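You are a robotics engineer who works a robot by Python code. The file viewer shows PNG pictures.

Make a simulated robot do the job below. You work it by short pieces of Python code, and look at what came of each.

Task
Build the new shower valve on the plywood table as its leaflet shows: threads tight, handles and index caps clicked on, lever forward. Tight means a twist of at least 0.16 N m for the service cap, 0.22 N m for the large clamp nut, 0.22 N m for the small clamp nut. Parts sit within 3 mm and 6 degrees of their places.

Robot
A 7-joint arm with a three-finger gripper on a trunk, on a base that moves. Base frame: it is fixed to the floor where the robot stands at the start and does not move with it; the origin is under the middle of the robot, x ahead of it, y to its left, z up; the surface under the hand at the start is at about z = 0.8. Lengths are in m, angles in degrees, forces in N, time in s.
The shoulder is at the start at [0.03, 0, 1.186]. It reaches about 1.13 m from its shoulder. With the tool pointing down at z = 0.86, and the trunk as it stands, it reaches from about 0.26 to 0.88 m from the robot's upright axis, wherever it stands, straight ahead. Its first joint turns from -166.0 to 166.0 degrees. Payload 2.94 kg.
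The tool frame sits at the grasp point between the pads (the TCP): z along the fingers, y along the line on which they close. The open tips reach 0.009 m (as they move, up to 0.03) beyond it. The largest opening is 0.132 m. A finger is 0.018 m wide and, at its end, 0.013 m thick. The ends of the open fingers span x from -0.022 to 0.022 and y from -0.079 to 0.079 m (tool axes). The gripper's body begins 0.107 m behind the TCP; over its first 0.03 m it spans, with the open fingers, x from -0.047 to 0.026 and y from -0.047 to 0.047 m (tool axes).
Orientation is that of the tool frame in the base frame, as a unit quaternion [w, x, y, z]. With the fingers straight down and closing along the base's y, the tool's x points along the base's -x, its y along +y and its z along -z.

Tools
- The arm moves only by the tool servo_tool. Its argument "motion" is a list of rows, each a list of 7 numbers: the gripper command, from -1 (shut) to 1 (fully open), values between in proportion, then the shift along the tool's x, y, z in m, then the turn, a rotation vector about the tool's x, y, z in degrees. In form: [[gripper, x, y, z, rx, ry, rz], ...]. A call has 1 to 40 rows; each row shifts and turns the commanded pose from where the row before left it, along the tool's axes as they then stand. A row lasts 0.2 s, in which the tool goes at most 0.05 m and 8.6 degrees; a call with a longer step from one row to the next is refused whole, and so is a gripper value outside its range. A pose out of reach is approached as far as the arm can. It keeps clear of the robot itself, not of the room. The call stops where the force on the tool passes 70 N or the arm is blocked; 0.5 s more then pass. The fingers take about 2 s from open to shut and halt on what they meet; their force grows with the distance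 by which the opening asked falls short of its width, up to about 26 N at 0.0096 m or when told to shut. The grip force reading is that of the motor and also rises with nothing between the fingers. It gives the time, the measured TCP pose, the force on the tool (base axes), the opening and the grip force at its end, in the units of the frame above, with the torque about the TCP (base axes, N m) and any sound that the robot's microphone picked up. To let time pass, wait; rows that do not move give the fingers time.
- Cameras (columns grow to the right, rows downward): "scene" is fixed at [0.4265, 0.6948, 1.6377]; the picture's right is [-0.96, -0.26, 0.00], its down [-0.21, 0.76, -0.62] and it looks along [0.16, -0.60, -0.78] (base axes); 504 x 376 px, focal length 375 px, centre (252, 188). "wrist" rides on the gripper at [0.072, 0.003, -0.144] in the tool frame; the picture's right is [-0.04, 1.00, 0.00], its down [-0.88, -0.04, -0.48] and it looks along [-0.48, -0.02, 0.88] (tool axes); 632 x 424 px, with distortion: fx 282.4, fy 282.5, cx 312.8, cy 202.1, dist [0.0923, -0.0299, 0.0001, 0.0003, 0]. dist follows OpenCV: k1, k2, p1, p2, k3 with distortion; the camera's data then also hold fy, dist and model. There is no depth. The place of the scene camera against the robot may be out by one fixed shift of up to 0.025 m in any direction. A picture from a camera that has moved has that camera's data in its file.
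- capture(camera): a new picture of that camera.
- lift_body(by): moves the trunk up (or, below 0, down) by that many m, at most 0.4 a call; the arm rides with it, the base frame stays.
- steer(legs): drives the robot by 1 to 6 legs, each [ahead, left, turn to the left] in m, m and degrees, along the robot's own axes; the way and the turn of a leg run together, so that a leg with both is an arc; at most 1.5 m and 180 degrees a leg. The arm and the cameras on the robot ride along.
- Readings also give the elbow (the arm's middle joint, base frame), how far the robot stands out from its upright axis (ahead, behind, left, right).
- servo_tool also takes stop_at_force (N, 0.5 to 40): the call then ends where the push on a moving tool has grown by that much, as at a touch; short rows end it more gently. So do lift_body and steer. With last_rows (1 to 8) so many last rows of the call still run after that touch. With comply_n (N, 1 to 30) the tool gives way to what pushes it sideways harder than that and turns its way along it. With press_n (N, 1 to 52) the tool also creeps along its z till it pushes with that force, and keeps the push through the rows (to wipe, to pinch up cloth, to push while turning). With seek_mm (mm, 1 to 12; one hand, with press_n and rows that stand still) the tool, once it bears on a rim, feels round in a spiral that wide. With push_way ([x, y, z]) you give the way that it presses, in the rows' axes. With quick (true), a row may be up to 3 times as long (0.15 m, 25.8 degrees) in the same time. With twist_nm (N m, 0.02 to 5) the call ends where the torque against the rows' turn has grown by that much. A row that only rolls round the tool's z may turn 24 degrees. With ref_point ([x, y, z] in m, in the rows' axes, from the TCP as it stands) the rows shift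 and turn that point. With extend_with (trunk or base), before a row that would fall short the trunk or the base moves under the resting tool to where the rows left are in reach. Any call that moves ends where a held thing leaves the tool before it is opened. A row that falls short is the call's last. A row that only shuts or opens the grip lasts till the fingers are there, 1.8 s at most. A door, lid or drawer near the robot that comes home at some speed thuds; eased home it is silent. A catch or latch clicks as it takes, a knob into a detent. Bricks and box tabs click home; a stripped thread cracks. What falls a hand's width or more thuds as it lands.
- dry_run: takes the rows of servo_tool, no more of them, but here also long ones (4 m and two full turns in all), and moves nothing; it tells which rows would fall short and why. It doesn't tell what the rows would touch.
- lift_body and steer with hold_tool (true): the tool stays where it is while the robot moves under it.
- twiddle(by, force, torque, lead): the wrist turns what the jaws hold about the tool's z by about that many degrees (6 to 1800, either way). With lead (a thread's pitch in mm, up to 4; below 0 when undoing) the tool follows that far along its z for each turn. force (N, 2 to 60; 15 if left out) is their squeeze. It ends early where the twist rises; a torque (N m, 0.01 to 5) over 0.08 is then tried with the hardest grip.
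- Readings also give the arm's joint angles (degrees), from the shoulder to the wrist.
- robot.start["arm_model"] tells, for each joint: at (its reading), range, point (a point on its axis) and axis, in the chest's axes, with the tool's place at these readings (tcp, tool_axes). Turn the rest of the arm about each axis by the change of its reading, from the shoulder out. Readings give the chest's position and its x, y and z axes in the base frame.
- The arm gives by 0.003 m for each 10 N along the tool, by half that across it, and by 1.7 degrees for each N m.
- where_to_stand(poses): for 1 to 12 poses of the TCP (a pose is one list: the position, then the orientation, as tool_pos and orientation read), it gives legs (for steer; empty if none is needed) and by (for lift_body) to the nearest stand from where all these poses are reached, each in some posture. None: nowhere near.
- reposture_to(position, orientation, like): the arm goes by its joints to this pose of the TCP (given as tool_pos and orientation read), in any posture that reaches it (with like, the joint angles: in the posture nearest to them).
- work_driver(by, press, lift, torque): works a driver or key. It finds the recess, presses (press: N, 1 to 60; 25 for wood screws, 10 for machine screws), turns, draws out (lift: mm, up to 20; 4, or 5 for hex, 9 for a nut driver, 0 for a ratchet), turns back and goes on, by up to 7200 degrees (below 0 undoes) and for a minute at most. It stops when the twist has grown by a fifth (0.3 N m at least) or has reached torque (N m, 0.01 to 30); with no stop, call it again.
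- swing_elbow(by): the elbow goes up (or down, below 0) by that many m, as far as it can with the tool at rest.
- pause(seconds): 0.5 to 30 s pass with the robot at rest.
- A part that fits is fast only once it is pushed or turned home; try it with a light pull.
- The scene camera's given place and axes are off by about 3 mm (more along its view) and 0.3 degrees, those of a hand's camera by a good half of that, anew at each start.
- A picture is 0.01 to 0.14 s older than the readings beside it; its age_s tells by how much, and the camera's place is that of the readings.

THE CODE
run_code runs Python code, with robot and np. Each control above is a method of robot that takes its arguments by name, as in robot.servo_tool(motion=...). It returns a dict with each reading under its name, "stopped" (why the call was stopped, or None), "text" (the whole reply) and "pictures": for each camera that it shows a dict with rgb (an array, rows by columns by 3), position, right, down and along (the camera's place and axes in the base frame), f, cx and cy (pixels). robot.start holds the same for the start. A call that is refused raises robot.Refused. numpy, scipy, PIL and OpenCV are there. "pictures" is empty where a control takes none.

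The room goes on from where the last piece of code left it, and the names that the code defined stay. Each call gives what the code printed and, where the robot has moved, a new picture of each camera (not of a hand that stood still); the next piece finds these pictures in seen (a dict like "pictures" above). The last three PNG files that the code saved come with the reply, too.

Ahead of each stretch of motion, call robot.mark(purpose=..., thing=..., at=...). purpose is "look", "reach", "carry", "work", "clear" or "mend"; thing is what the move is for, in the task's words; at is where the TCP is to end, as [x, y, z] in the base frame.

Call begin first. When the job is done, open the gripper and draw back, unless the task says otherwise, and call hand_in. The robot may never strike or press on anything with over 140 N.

Request:
begin()

```text
The code runs in /workdir/runs/start0.
t: 0.0
tool_pos: [0.4737, 0.1581, 1.118]
orientation: [-0.001, 0.0, 1.0, -0.001]
wrist_force: [0.2, -0.5, 0.2]
ft_torque: [0.02, 0.0, 0.02]
finger_gap: 0.1317
grasp_force: 0.0
joint angles: [-19.5, -2.8, 24.2, 105.3, 0.0, 53.1, 19.5]
elbow: [0.1324, 0.0371, 1.6026]
trunk travel left (down, up): [-0.25, 0.29]
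robot x, y, heading: [0.0021, 0.0008, -0.0]
stands out: [0.535, 0.27, 0.276, 0.27]
chest position: [0.0038, 0.002, 1.1862]
chest axes: [[1.0, 0.0, -0.0033], [0.0, 1.0, -0.0019], [0.0033, 0.0019, 1.0]]
at 0 s; pictures: scene, wrist
```

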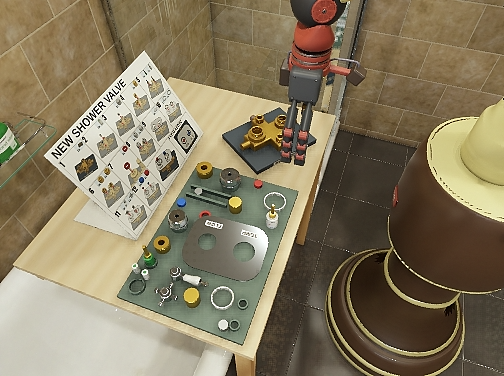

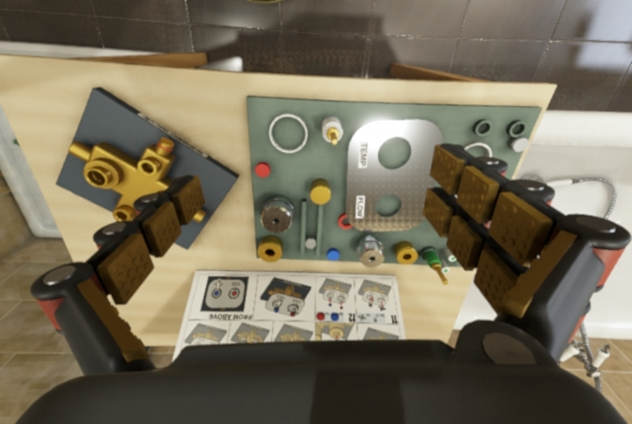

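```python
import numpy as np, cv2, json
from PIL import Image
s=robot.start
for k,v in s.items():
    if k not in('pictures','text'): print(k,v)
for k,p in s['pictures'].items():
    print(k,{a:b for a,b in p.items() if a!='rgb'})
def save(img,name,box=None,z=3):
    im=Image.fromarray(img)
    if box: im=im.crop(box)
    im=im.resize((int(im.width*z),int(im.height*z)),Image.LANCZOS)
    im.save(name)
save(s['pictures']['scene']['rgb'],'a.png',(30,40,220,250),6)
save(s['pictures']['scene']['rgb'],'b.png',(100,90,340,360),5)
save(s['pictures']['wrist']['rgb'],'c.png',(40,60,570,370),3)
```

```text
stopped None
t 0.0
tool_pos [0.4737, 0.1581, 1.118]
orientation [-0.001, 0.0, 1.0, -0.001]
wrist_force [0.2, -0.5, 0.2]
ft_torque [0.02, 0.0, 0.02]
finger_gap 0.1317
grasp_force 0.0
joint angles [-19.5, -2.8, 24.2, 105.3, 0.0, 53.1, 19.5]
elbow [0.1324, 0.0371, 1.6026]
trunk travel left (down, up) [-0.25, 0.29]
robot x, y, heading [0.0021, 0.0008, -0.0]
stands out [0.535, 0.27, 0.276, 0.27]
chest position [0.0038, 0.002, 1.1862]
chest axes [[1.0, 0.0, -0.0033], [0.0, 1.0, -0.0019], [0.0033, 0.0019, 1.0]]
arm_model {'at': [-19.47, -2.76, 24.2, 105.28, 0.0, 53.13, 19.47], 'range': [[-164.0, 164.0], [-84.0, 118.0], [-26.0, 95.0], [2.0, 147.0], [-164.0, 164.0], [-115.0, 115.0], [-172.0, 172.0]], 'point': [[0.0267, -0.0019, -0.1768], [0.0261, -0.0023, 0.0012], [0.0152, -0.0063, 0.2245], [0.1281, 0.0335, 0.4178], [0.2515, 0.0772, 0.3726], [0.4642, 0.1525, 0.2056], [0.4646, 0.1527, 0.1356]], 'axis': [[0.0033, 0.0019, -1.0], [-0.3334, 0.9428, 0.0007], [-0.3334, 0.9428, 0.0007], [-0.3334, 0.9428, 0.0007], [0.7576, 0.2684, -0.595], [-0.3334, 0.9428, 0.0008], [0.0056, 0.0028, -1.0]], 'slides': [False, False, False, False, False, False, False], 'tcp': [0.4657, 0.1532, -0.0624], 'tool_axes':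 [[-1.0, 0.0, -0.0056], [-0.0001, 1.0, 0.0028], [0.0056, 0.0028, -1.0]]}
scene {'position': array([0.4265, 0.6948, 1.6377]), 'right': array([-0.9649, -0.2625,  0.    ]), 'down': array([-0.2056,  0.7559, -0.6216]), 'along': array([ 0.1631, -0.5998, -0.7833]), 'f': 375.0, 'cx': 252.0, 'cy': 188.0, 'age_s': 0.09}
wrist {'position': array([0.3995, 0.1605, 1.2624]), 'right': array([ 4.330e-02,  9.991e-01, -5.000e-04]), 'down': array([ 0.8792, -0.0378,  0.475 ]), 'along': array([ 0.4745, -0.021 , -0.8801]), 'f': 282.4, 'cx': 312.8, 'cy': 202.1, 'fy': 282.5, 'dist': array([ 0.0923, -0.0299,  0.0001,  0.0003,  0.    ]), 'model': 'radial', 'age_s': 0.025}
at 0 s; pictures: a.png, b.png, c.png
```

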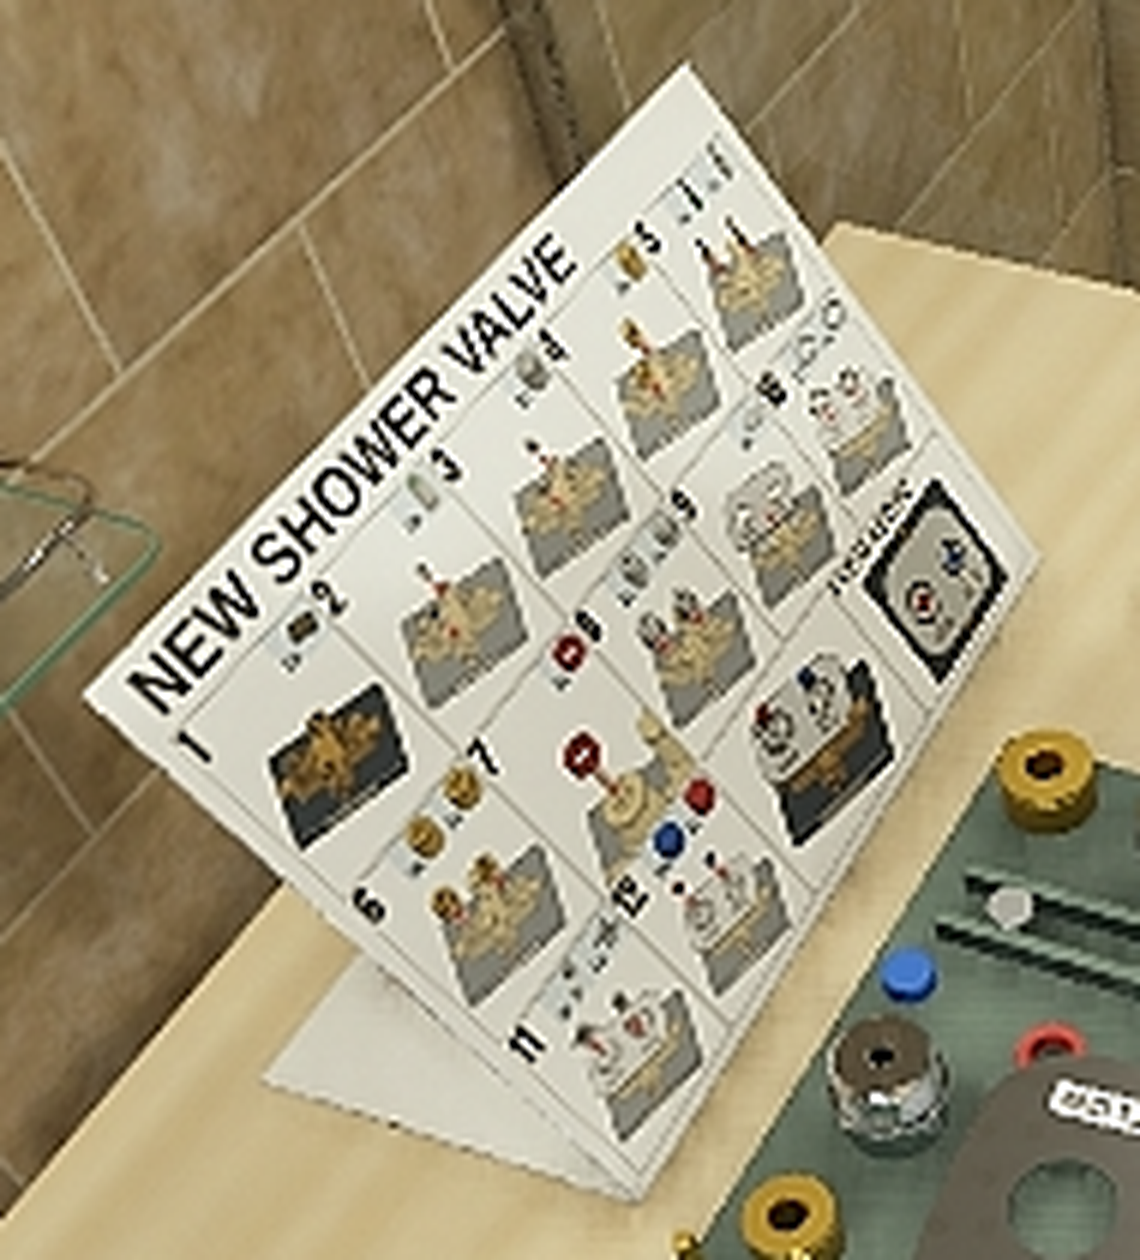

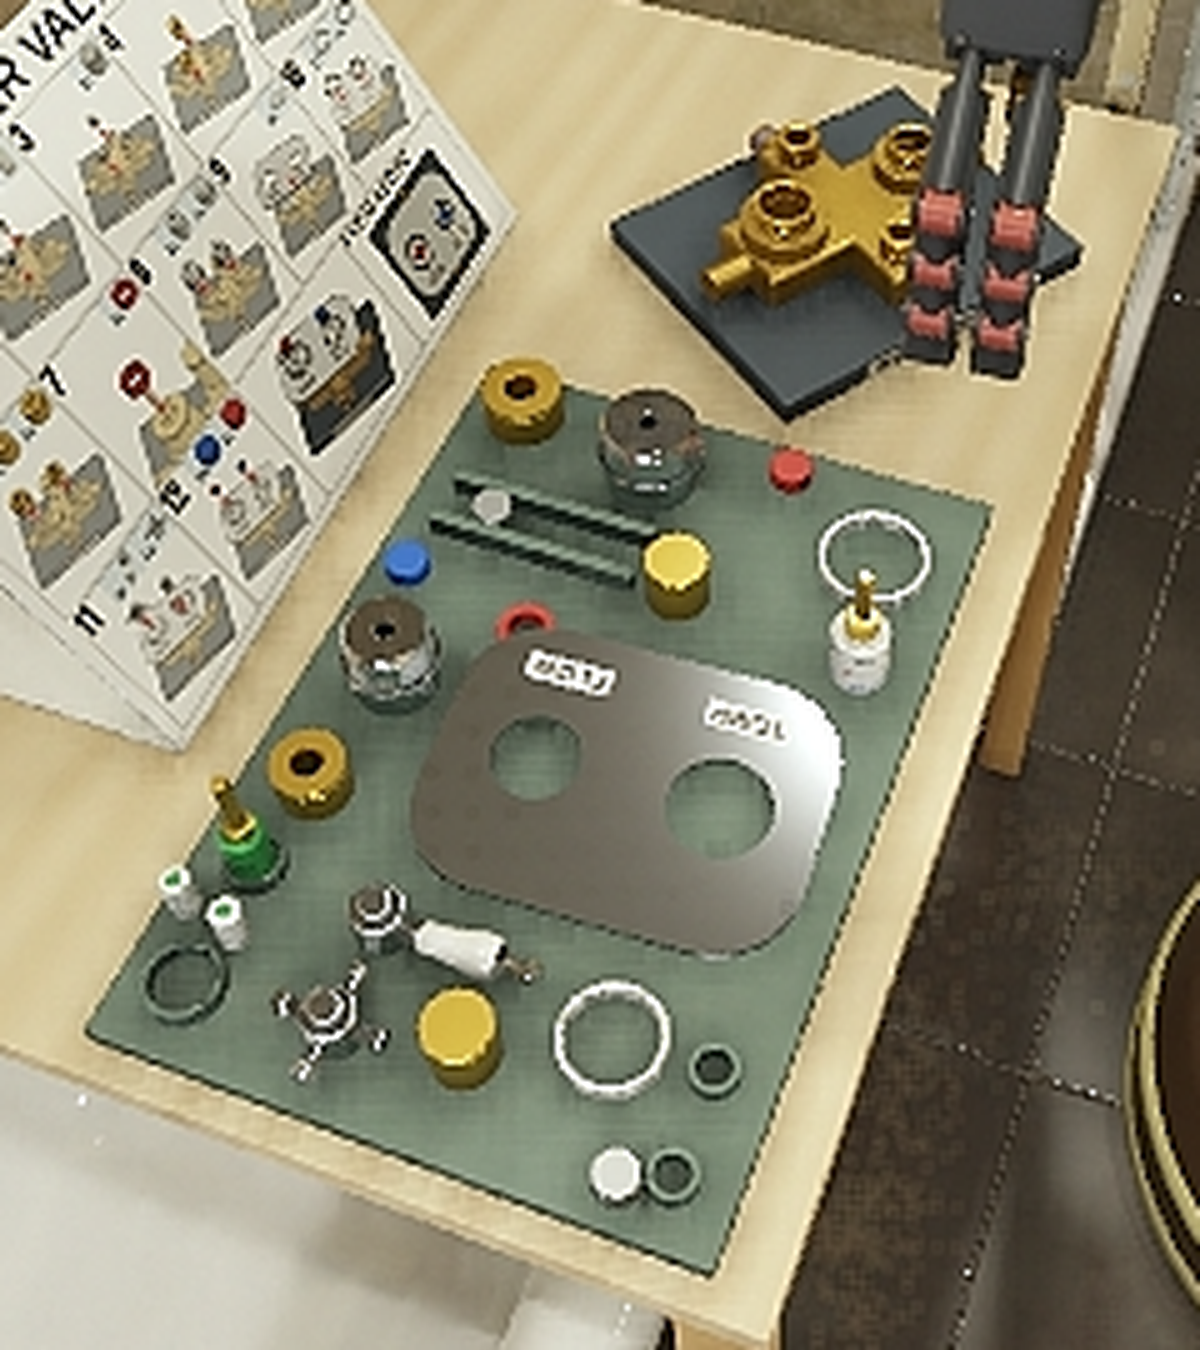

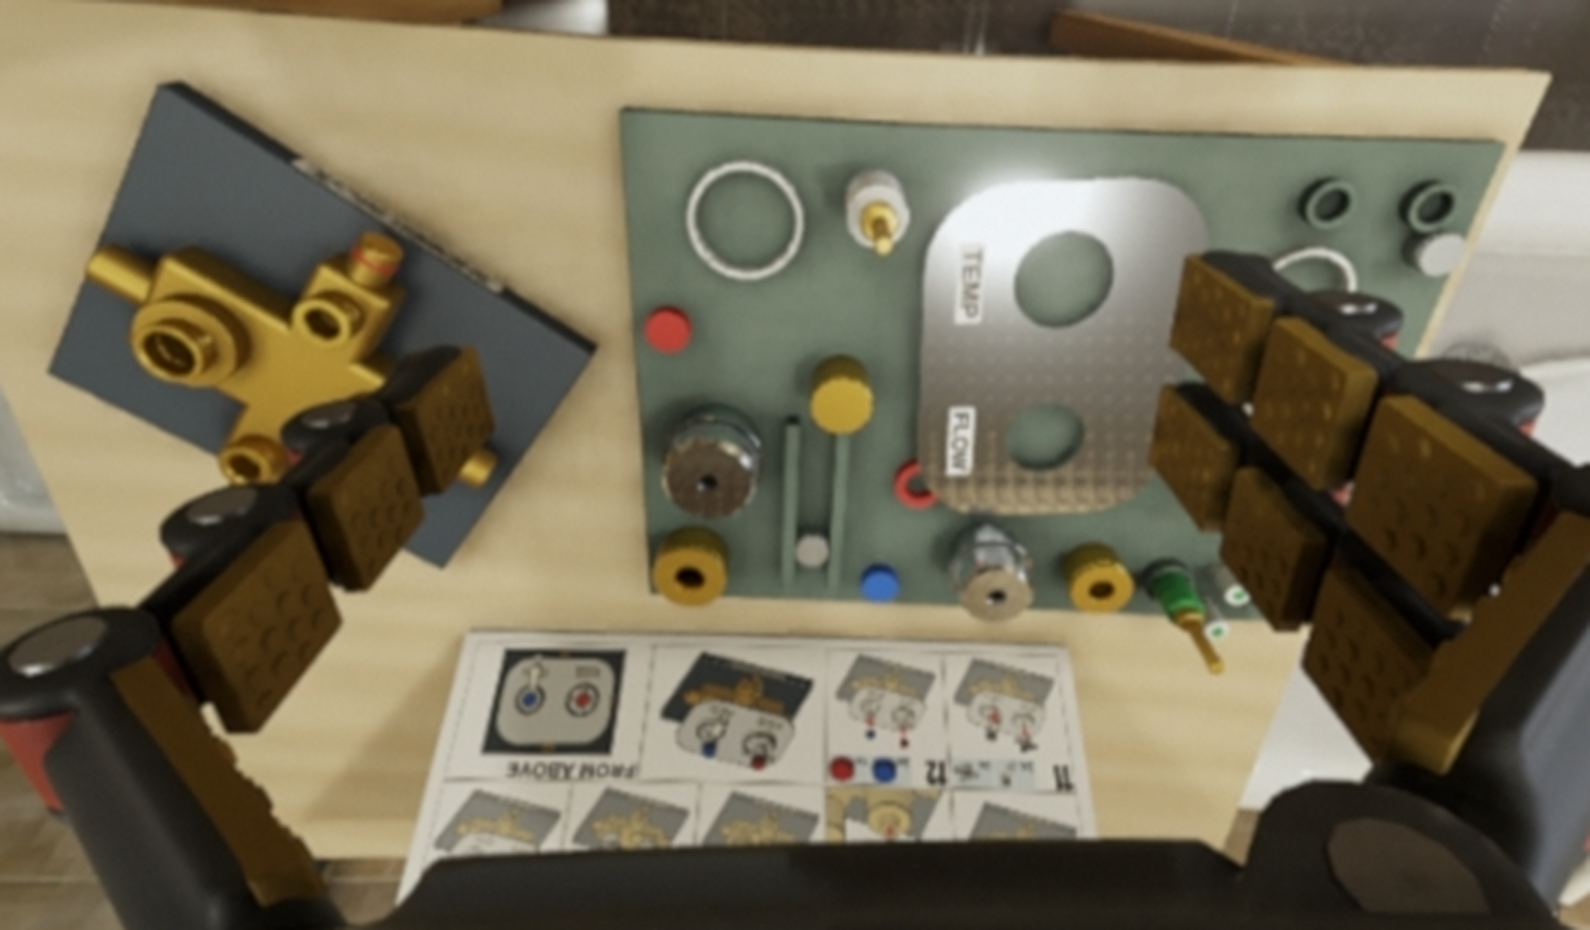

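```python
from scipy.spatial.transform import Rotation as Rot
from scipy.optimize import least_squares
np.set_printoptions(precision=4,suppress=True,linewidth=160)
def camR(p): return np.array([p['right'],p['down'],p['along']],float)
def ray(p,uv):
    uv=np.array(uv,float)
    if 'dist' in p:
        K=np.array([[p['f'],0,p['cx']],[0,p['fy'],p['cy']],[0,0,1]])
        x=cv2.undistortPointsIter(uv.reshape(1,1,2),K,np.array(p['dist'],float),None,None,(cv2.TERM_CRITERIA_COUNT|cv2.TERM_CRITERIA_EPS,50,1e-9)).ravel()
    else: x=(uv-[p['cx'],p['cy']])/p['f']
    d=camR(p).T@np.array([x[0],x[1],1.]); return d/np.linalg.norm(d)
def proj(p,X):
    X=np.atleast_2d(np.array(X,float))
    c=(X-p['position'])@camR(p).T
    x=c[:,0]/c[:,2];y=c[:,1]/c[:,2]
    if 'dist' in p:
        k1,k2,p1,p2,k3=p['dist'];r2=x*x+y*y;r=1+k1*r2+k2*r2*r2+k3*r2**3
        x,y=x*r+2*p1*x*y+p2*(r2+2*x*x),y*r+p1*(r2+2*y*y)+2*p2*x*y
    return np.stack([p['f']*x+p['cx'],p.get('fy',p['f'])*y+p['cy']],1)
def onz(p,uv,z):
    d=ray(p,uv);o=np.array(p['position']);return o+d*(z-o[2])/d[2]
def tri(obs):
    A=np.zeros((3,3));b=np.zeros(3)
    for p,uv in obs:
        d=ray(p,uv);M=np.eye(3)-np.outer(d,d);A+=M;b+=M@p['position']
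    X=np.linalg.solve(A,b)
    return X,[float(np.round(np.linalg.norm(proj(p,X)[0]-uv),2)) for p,uv in obs]
S0=s['pictures']['scene'];W0=s['pictures']['wrist']
def cp(u,v,box,z): return np.array([box[0]+(u+.5)/z-.5,box[1]+(v+.5)/z-.5])
A=lambda u,v:cp(u,v,(30,40),6);B=lambda u,v:cp(u,v,(100,90),5);C=lambda u,v:cp(u,v,(40,60),3)
for n,a,c in [('leafBR',A(1042,555),C(468,632)),('leafBL',A(640,1200),C(1068,648)),('mat1',B(990,510),C(622,110)),('mat2',B(712,1275),C(1502,143)),('red',B(790,465),C(668,330)),('blue',B(407,560),C(880,584)),('cap',B(677,560),C(841,402)),('nut',B(520,387),C(690,576)),('nut2',B(308,762),C(1100,589)),('sl1',B(648,421),C(706,483)),('sl2',B(385,630),C(996,596)),('base',B(790,412),C(597,348)),('base',B(612,225),C(443,568)),('base',B(1081,250),C(160,88)),('tabl',B(770,1345),C(1550,74)),('ring',B(875,555),C(745,220)),('hole',B(720,808),C(1063,278)),('hole',B(535,757),C(1046,437))]:
    print(n,*tri([(S0,a),(W0,c)]))
```

```text
leafBR [ 0.7997 -0.1038  0.8132] [3.07, 5.15]
leafBL [0.8256 0.3097 0.82  ] [3.25, 3.95]
mat1 [0.4635 0.0643 0.8383] [2.81, 5.71]
mat2 [0.5009 0.4801 0.8267] [2.78, 4.5]
red [0.5734 0.0697 0.8431] [3.41, 5.78]
blue [0.7552 0.1806 0.8345] [3.38, 4.65]
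cap [0.6102 0.1603 0.8617] [3.43, 5.44]
nut [0.7335 0.0618 0.8479] [3.43, 5.28]
nut2 [0.7495 0.3145 0.851 ] [3.36, 4.35]
sl1 [0.6503 0.0844 0.8722] [3.08, 5.0]
sl2 [0.7346 0.2468 0.8726] [3.19, 4.44]
base [0.5845 0.0284 0.8371] [3.3, 5.63]
base [ 0.7356 -0.0998  0.8238] [2.68, 4.65]
base [ 0.4479 -0.1307  0.8527] [2.48, 5.94]
tabl [0.4721 0.4976 0.8175] [2.39, 4.02]
ring [0.5151 0.1173 0.8464] [3.13, 5.64]
hole [0.5539 0.2781 0.8394] [3.22, 5.08]
hole [0.648  0.2768 0.84  ] [3.43, 4.84]
at 0 s; pictures: none, as the robot has not moved
```

```python
def f(q):
    o=q[:3];yaw,tilt,w,h=q[3:7]
    u=np.array([np.sin(yaw),-np.cos(yaw),0]);n=np.array([np.cos(yaw),np.sin(yaw),0]);v=n*np.sin(tilt)+np.array([0,0,np.cos(tilt)])
    P=[o,o+u*w,o+v*h,o+u*w+v*h]
    r=(proj(S0,P)-np.array([A(640,1200),A(1042,555),A(85,692),A(688,63)])).ravel()
    return np.r_[r,(o[2]-0.81)*1000]
r=least_squares(f,[.82,.3,.81,0,.5,.42,.3]);print(r.x,np.degrees(r.x[3:5]),r.fun)
for z in(0.8,0.82): print(onz(W0,C(468,632),z),onz(W0,C(1068,648),z),onz(W0,C(622,110),z),onz(W0,C(1502,143),z),onz(W0,C(1550,74),z))
```

```text
[ 0.839   0.2993  0.81   -0.0724  0.5179  0.418   0.298 ] [-4.1485 29.6737] [-0.0266 -0.1417  0.0563  0.1273  0.0069  0.1286 -0.0285 -0.1255  0.    ]
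[ 0.8004 -0.1027  0.8   ] [0.8343 0.3182 0.8   ] [0.4611 0.057  0.8   ] [0.5011 0.4999 0.8   ] [0.47  0.511 0.8  ]
[ 0.7831 -0.0913  0.82  ] [0.8155 0.3114 0.82  ] [0.4585 0.0614 0.82  ] [0.4967 0.4852 0.82  ] [0.4669 0.4958 0.82  ]
at 0 s; pictures: none, as the robot has not moved
```

```python
import pickle
ST={'r':s}
def q2R(q): return Rot.from_quat([q[1],q[2],q[3],q[0]])
def R2q(R): q=R.as_quat(); return [float(q[3]),float(q[0]),float(q[1]),float(q[2])]
R0=Rot.from_matrix(np.array([[-1,0,0],[0,1,0],[0,0,-1]]).T)
def Rd(yaw=0,pitch=0,roll=0):
    # yaw about base z (ccw from above); pitch>0 tips the fingers toward the tool's -x (away from camera side)
    return Rot.from_euler('z',yaw,degrees=True)*Rot.from_euler('y',-pitch,degrees=True)*Rot.from_euler('x',roll,degrees=True)*R0
def cur():
    r=ST['r'];return np.array(r['tool_pos'],float),q2R(r['orientation'])
def yawof(R):
    x=-R.as_matrix()[:,0];return np.degrees(np.arctan2(x[1],x[0]))
ST['g']=1.0
def mkrows(wps,start=None,g0=None):
    # wps: (pos,R,grip,step[,astep]) ; None keeps
    p,R=start if start else cur(); g=ST['g'] if g0 is None else g0; rows=[]
    for w in wps:
        P=p if w[0] is None else np.array(w[0],float);Q=R if w[1] is None else w[1];G=g if w[2] is None else w[2]
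        st=w[3] if len(w)>3 else 0.04; ast=w[4] if len(w)>4 else 8.0
        rv=(R.inv()*Q).as_rotvec()
        n=max(1,int(np.ceil(np.linalg.norm(P-p)/st-1e-6)),int(np.ceil(np.degrees(np.linalg.norm(rv))/ast-1e-6)))
        d=(P-p)/n;Rc=R
        for i in range(n):
            rows.append([float(g+(G-g)*(i+1)/n)]+[float(a) for a in Rc.inv().apply(d)]+[float(a) for a in np.degrees(rv/n)])
            Rc=Rc*Rot.from_rotvec(rv/n)
        p,R,g=P,Q,G
    return rows
PICS=[]
def rep(r,full=False):
    ST['r']=r if 'tool_pos' in r else ST['r']
    p,R=cur();z=R.as_matrix()[:,2]
    print('t',r.get('t'),'p',p,'yaw %.1f'%yawof(R),'z',z,'F',r.get('wrist_force'),'T',r.get('ft_torque'),'gap',r.get('finger_gap'),r.get('grasp_force'),'J',r.get('joint angles'),'stop:',r.get('stopped'))
    known={'stopped','t','tool_pos','orientation','wrist_force','ft_torque','finger_gap','grasp_force','joint angles','elbow','trunk travel left (down, up)','robot x, y, heading','stands out','chest position','chest axes','text','pictures'}
    ex={k:v for k,v in r.items() if k not in known}
    if ex: print('   ',ex)
    if full: print(r['text'])
    return r
def servo(rows,full=False,**k):
    r=robot.servo_tool(motion=rows,**k);ST['g']=rows[-1][0];return rep(r,full)
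def go(*wps,**k): return servo(mkrows(wps),**k)
def dry(*wps,start=None):
    r=robot.dry_run(motion=mkrows(wps,start));print(r['text'])
def cap(c='wrist'):
    p=robot.capture(camera=c)['pictures'][c];PICS.append(p);return p
p0,Rr=cur()
CAMP=Rr.inv().apply(W0['position']-p0);CAMR=np.array([Rr.inv().apply(W0[k]) for k in('right','down','along')])
print(CAMP,CAMR)
def fakecam(P,R):
    d=dict(W0);d['position']=np.array(P)+R.apply(CAMP)
    for i,k in enumerate(('right','down','along')): d[k]=R.apply(CAMR[i])
    return d
yaw=np.radians(-4.3);tilt=np.radians(30)
LU=np.array([np.sin(yaw),-np.cos(yaw),0]);Ln=np.array([np.cos(yaw),np.sin(yaw),0]);LV=Ln*np.sin(tilt)+np.array([0,0,np.cos(tilt)]);LO=np.array([.832,.317,.803]);LN=np.cross(LU,LV)
print(LN)
def L(a,b): return LO+LU*a+LV*b
R=Rd(-4,50);cpos=L(.21,.15)+LN*0.25;P=cpos-R.apply(CAMP)
print(P,(P-LO)@LN,proj(fakecam(P,R),[L(0,0),L(.42,0),L(0,.26),L(.42,.26)]))
dry((P,R,1))
```

```text
[ 0.0745  0.0021 -0.1443] [[-0.0433  0.9991 -0.0016]
 [-0.8782 -0.0388 -0.4767]
 [-0.4763 -0.0192  0.8792]]
[-0.8636  0.0649  0.5   ]
[0.833  0.105  1.0222] 0.09499323446648994 [[ 631.4831 -155.5996]
 [ -16.8688 -124.6302]
 [ 548.8488  220.9794]
 [  93.2676  237.4511]]
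every row is in reach
at 0 s; pictures: scene, wrist
```

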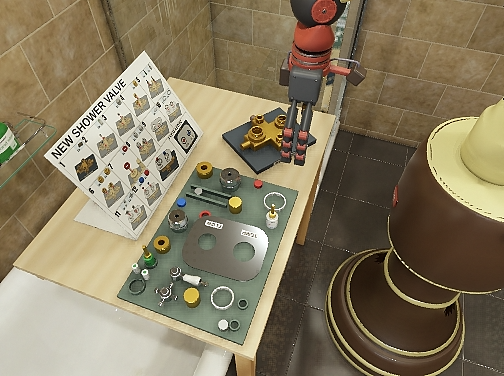

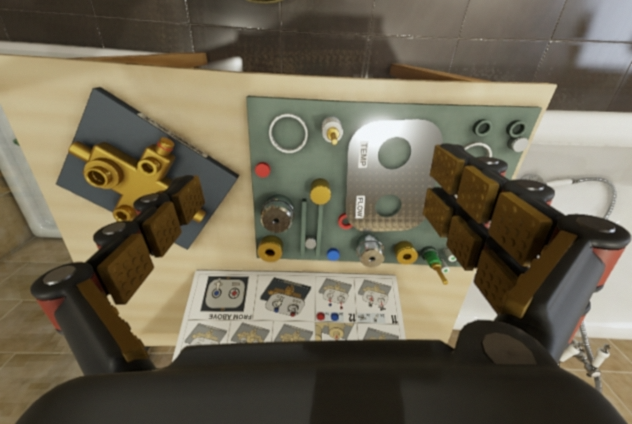

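```python
for pit,d,b in[(52,.235,.205),(52,.235,.125),(45,.235,.235),(45,.235,.15),(40,.235,.26),(40,.235,.17)]:
    R=Rd(-4.3,pit);cpos=L(.21,b)+LN*d;P=cpos-R.apply(CAMP)
    print(pit,b,P,cpos,round((P-LO)@LN,3));print(proj(fakecam(P,R),[L(a,bb) for bb in(.26,.175,.09,.005) for a in(.01,.41)]).round(0).ravel())
```

```text
52 0.205 [0.8745 0.1011 1.0679] [0.7155 0.1152 1.098 ] 0.082
[ 570.  153.   74.  174.  606.   29.   31.   58.  641. -129.  -18.  -94.  554. -145.   19. -169.]
52 0.125 [0.8346 0.1041 0.9986] [0.6756 0.1182 1.0288] 0.082
[ 545.  243.  104.  258.  572.  147.   72.  168.  608.   20.   28.   50.  642. -138.  -20. -103.]
45 0.235 [0.8846 0.1003 1.0747] [0.7305 0.114  1.124 ] 0.076
[ 576.  153.   69.  174.  599.   29.   38.   57.  620. -117.    4.  -83.  593. -215.    6. -199.]
45 0.15 [0.8422 0.1035 1.0011] [0.6881 0.1172 1.0504] 0.076
[ 558.  255.   92.  271.  576.  153.   69.  174.  599.   29.   38.   57.  620. -117.    4.  -83.]
40 0.26 [0.8922 0.0998 1.083 ] [0.7429 0.1131 1.1457] 0.074
[ 578.  147.   66.  168.  591.   26.   44.   53.  603. -109.   22.  -76.  589. -220.   18. -195.]
40 0.17 [0.8473 0.1031 1.0051] [0.6981 0.1165 1.0677] 0.074
[ 567.  259.   84.  276.  577.  153.   67.  175.  590.   33.   46.   60.  602. -101.   23.  -69.]
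at 0 s; pictures: none, as the robot has not moved
```

```python
R=Rd(-4.3,52);P=L(.21,.205)+LN*.235-R.apply(CAMP)
robot.mark(purpose='look',thing='leaflet',at=P.tolist())
r=go((P,R,1,0.045),full=True)
L1=cap()
def rect(p,a0,a1,b0,b1,ppm=4000):
    aa,bb=np.meshgrid(np.arange(a0,a1,1/ppm),np.arange(b1,b0,-1/ppm))
    X=LO+aa[...,None]*LU+bb[...,None]*LV
    uv=proj(p,X.reshape(-1,3)).reshape(aa.shape+(2,)).astype(np.float32)
    return cv2.remap(p['rgb'],uv[...,0],uv[...,1],cv2.INTER_CUBIC)
Image.fromarray(rect(L1,-.01,.43,.1,.31,4000)).save('a.png')
```

```text
t 3.2 p [0.8712 0.1024 1.069 ] yaw -4.8 z [ 0.7857 -0.0585 -0.6158] F [0.2, -0.2, 0.4] T [0.0, -0.01, -0.01] gap 0.1317 0.0 J [-10.4, 11.3, 60.9, 51.8, -68.4, 12.3, 77.4] stop: None
    {"joints allow a turn about the tool's z of": [130.0, -300.0]}
t: 3.2
tool_pos: [0.8712, 0.1024, 1.069]
orientation: [0.438, 0.036, 0.898, -0.015]
wrist_force: [0.2, -0.2, 0.4]
ft_torque: [0.0, -0.01, -0.01]
finger_gap: 0.1317
grasp_force: 0.0
joint angles: [-10.4, 11.3, 60.9, 51.8, -68.4, 12.3, 77.4]
elbow: [0.2979, 0.0491, 1.4342]
joints allow a turn about the tool's z of: [130.0, -300.0]
trunk travel left (down, up): [-0.25, 0.29]
robot x, y, heading: [0.0021, 0.0008, -0.0]
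stands out: [0.898, 0.27, 0.276, 0.27]
chest position: [0.0063, 0.0012, 1.1854]
chest axes: [[1.0, 0.0, -0.0054], [0.0, 1.0, -0.0017], [0.0054, 0.0017, 1.0]]
at 3 s; pictures: scene, wrist, a.png
```

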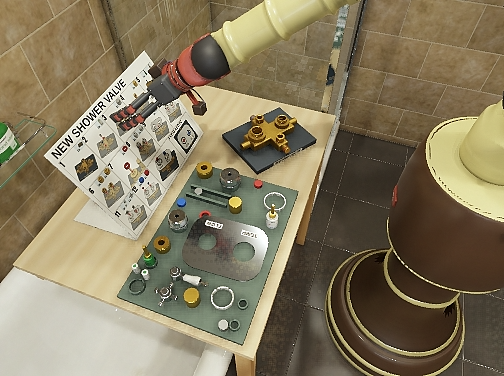

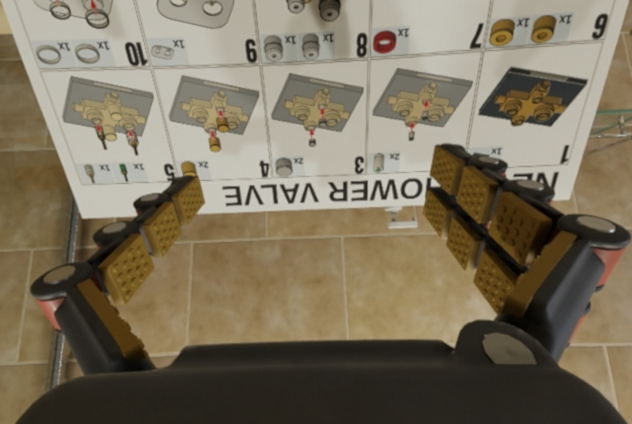

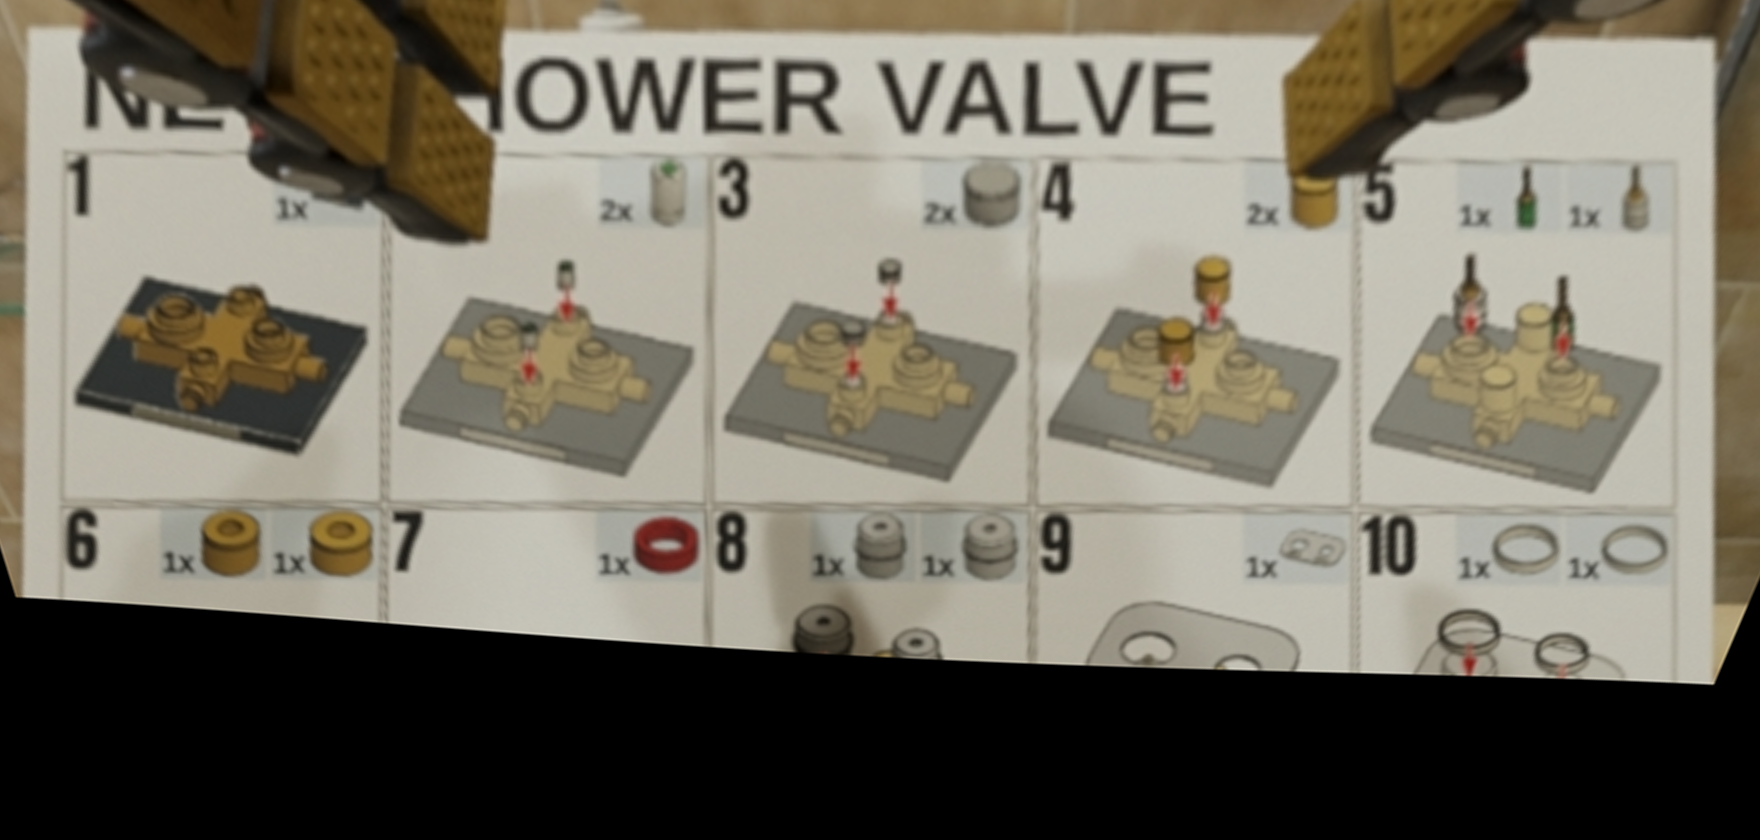

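```python
S1=seen['scene']
Image.fromarray(rect(L1,.0,.25,.17,.262,7000)).save('a.png')
Image.fromarray(rect(L1,.17,.42,.17,.262,7000)).save('b.png')
R=Rd(-4.3,45);P=L(.21,.15)+LN*.225-R.apply(CAMP)
robot.mark(purpose='look',thing='leaflet',at=P.tolist())
r=go((P,R,1,0.03))
L2=cap()
Image.fromarray(rect(L2,-.01,.43,.04,.27,4000)).save('c.png')
```

```text
t 4.3 p [0.8524 0.0988 0.997 ] yaw -3.9 z [ 0.7062 -0.0504 -0.7062] F [-0.3, -0.7, -0.5] T [0.04, 0.05, 0.02] gap 0.1317 0.1 J [-10.1, 17.5, 55.5, 57.1, -62.4, 11.2, 71.9] stop: None
    {"joints allow a turn about the tool's z of": [140.0, -290.0]}
at 4 s; pictures: scene, wrist, a.png, b.png, c.png
```

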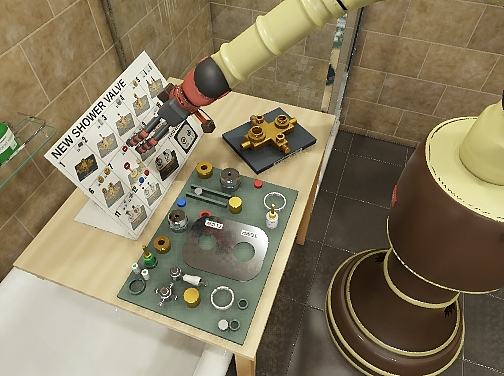

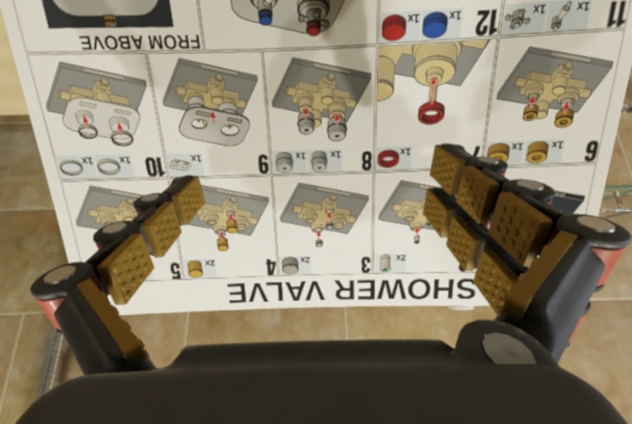

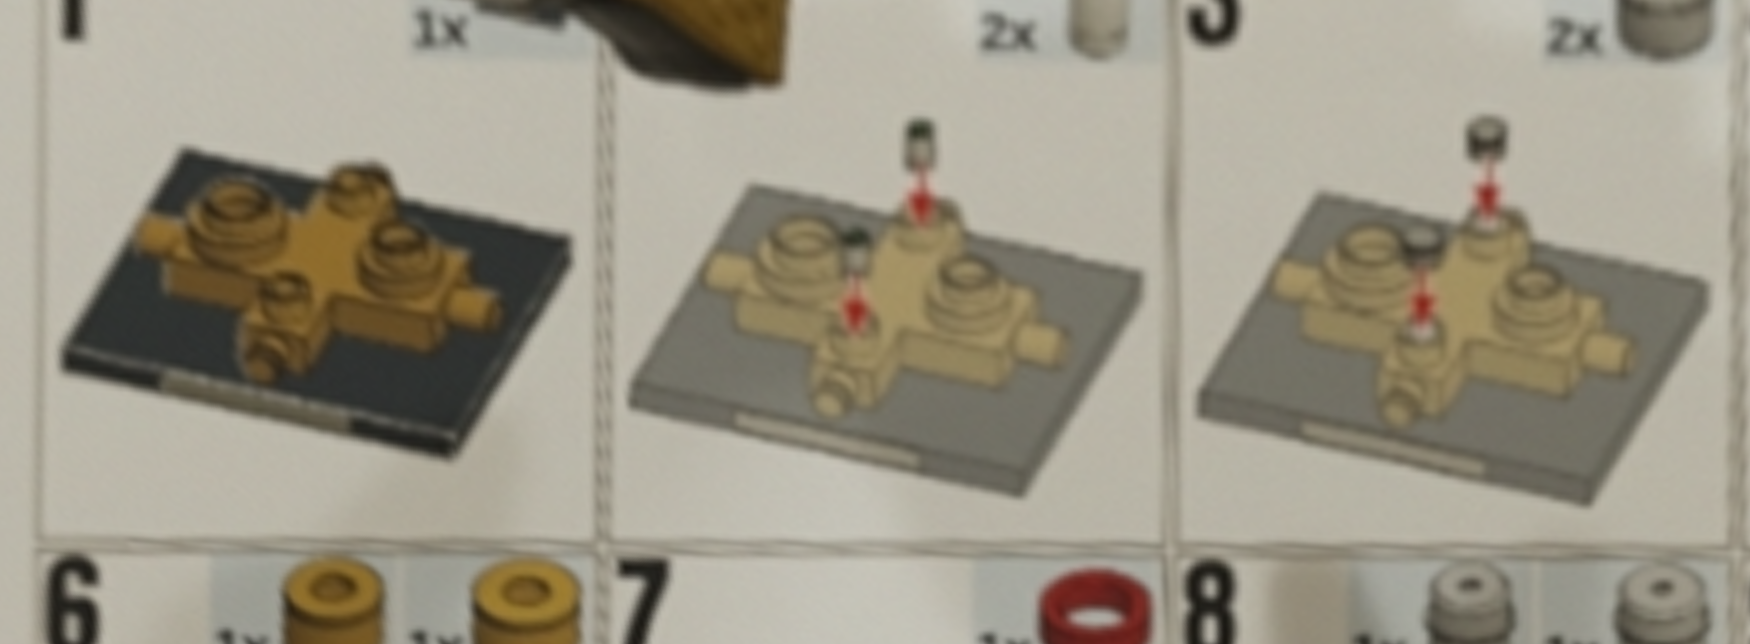

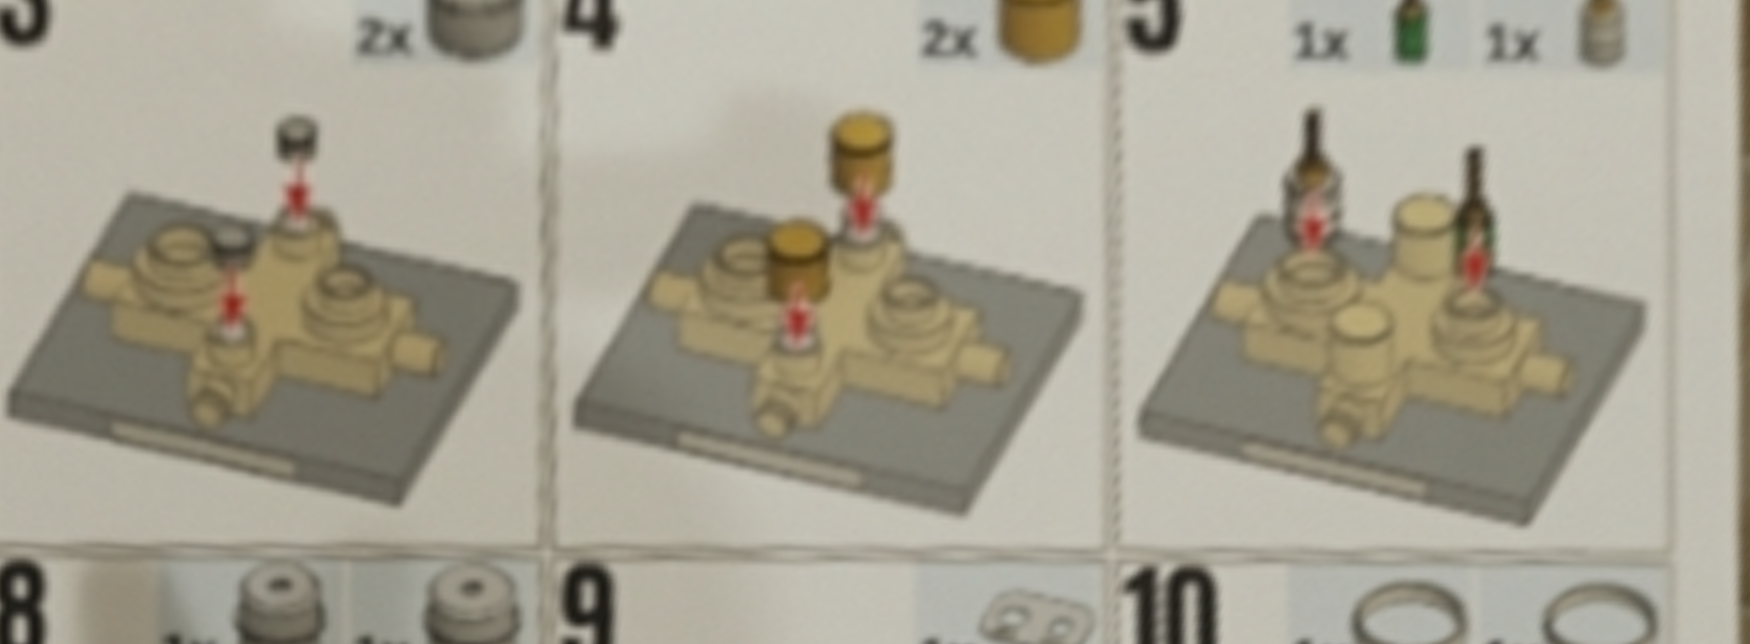

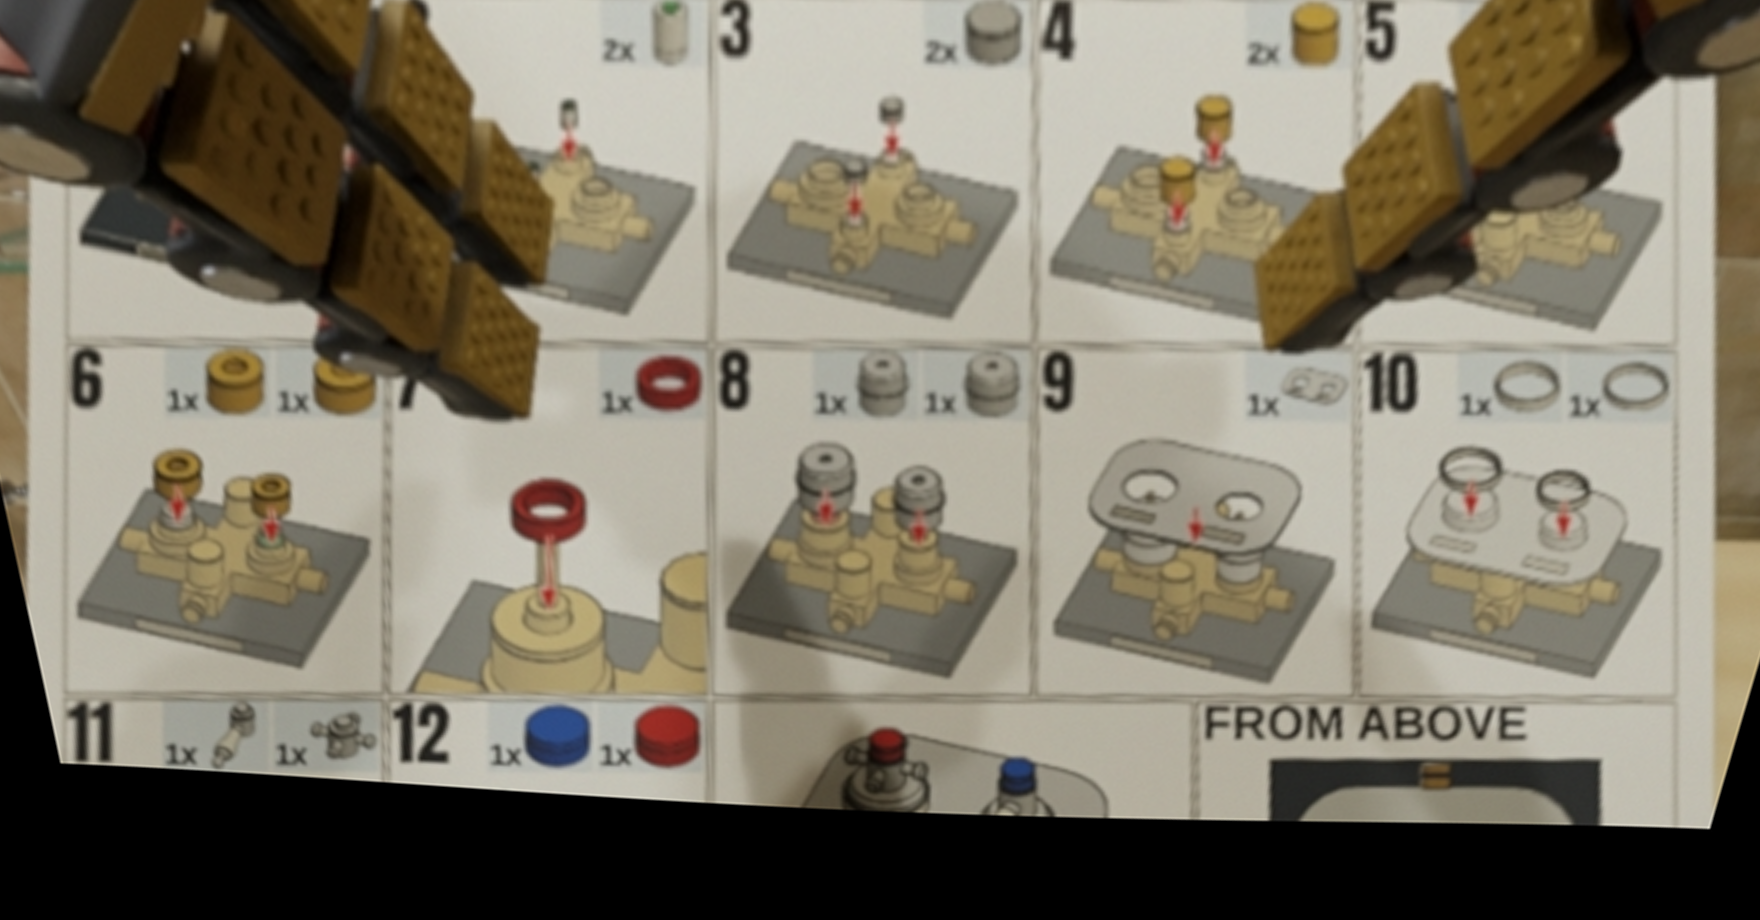

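```python
Image.fromarray(rect(L2,.0,.25,.085,.185,7000)).save('a.png')
R=Rd(-4.3,28);P=L(.22,.125)+LN*.215-R.apply(CAMP)
print(P,(P-LO)@LN,proj(fakecam(P,R),[L(a,bb) for bb in(.09,.005) for a in(.01,.41)]).round(0).ravel())
robot.mark(purpose='look',thing='leaflet',at=P.tolist())
assert (P-LO)@LN>0.045
r=go((P,R,1,0.03))
L3=cap()
Image.fromarray(rect(L3,.0,.25,-.005,.11,7000)).save('b.png')
Image.fromarray(rect(L3,.17,.42,-.005,.11,7000)).save('c.png')
```

```text
[0.8251 0.0948 0.9264] 0.05319115052238242 [614. 160.  62. 183. 603.  43.  62.  71.]
t 5.8 p [0.8244 0.0936 0.9255] yaw -4.3 z [ 0.4649 -0.0372 -0.8846] F [-1.0, 0.1, -0.5] T [-0.01, 0.02, 0.02] gap 0.1317 0.1 J [-8.7, 39.1, 20.2, 77.0, -20.9, 17.3, 31.7] stop: None
    {"joints allow a turn about the tool's z of": [140.0, -200.0]}
at 6 s; pictures: scene, wrist, a.png, b.png, c.png
```

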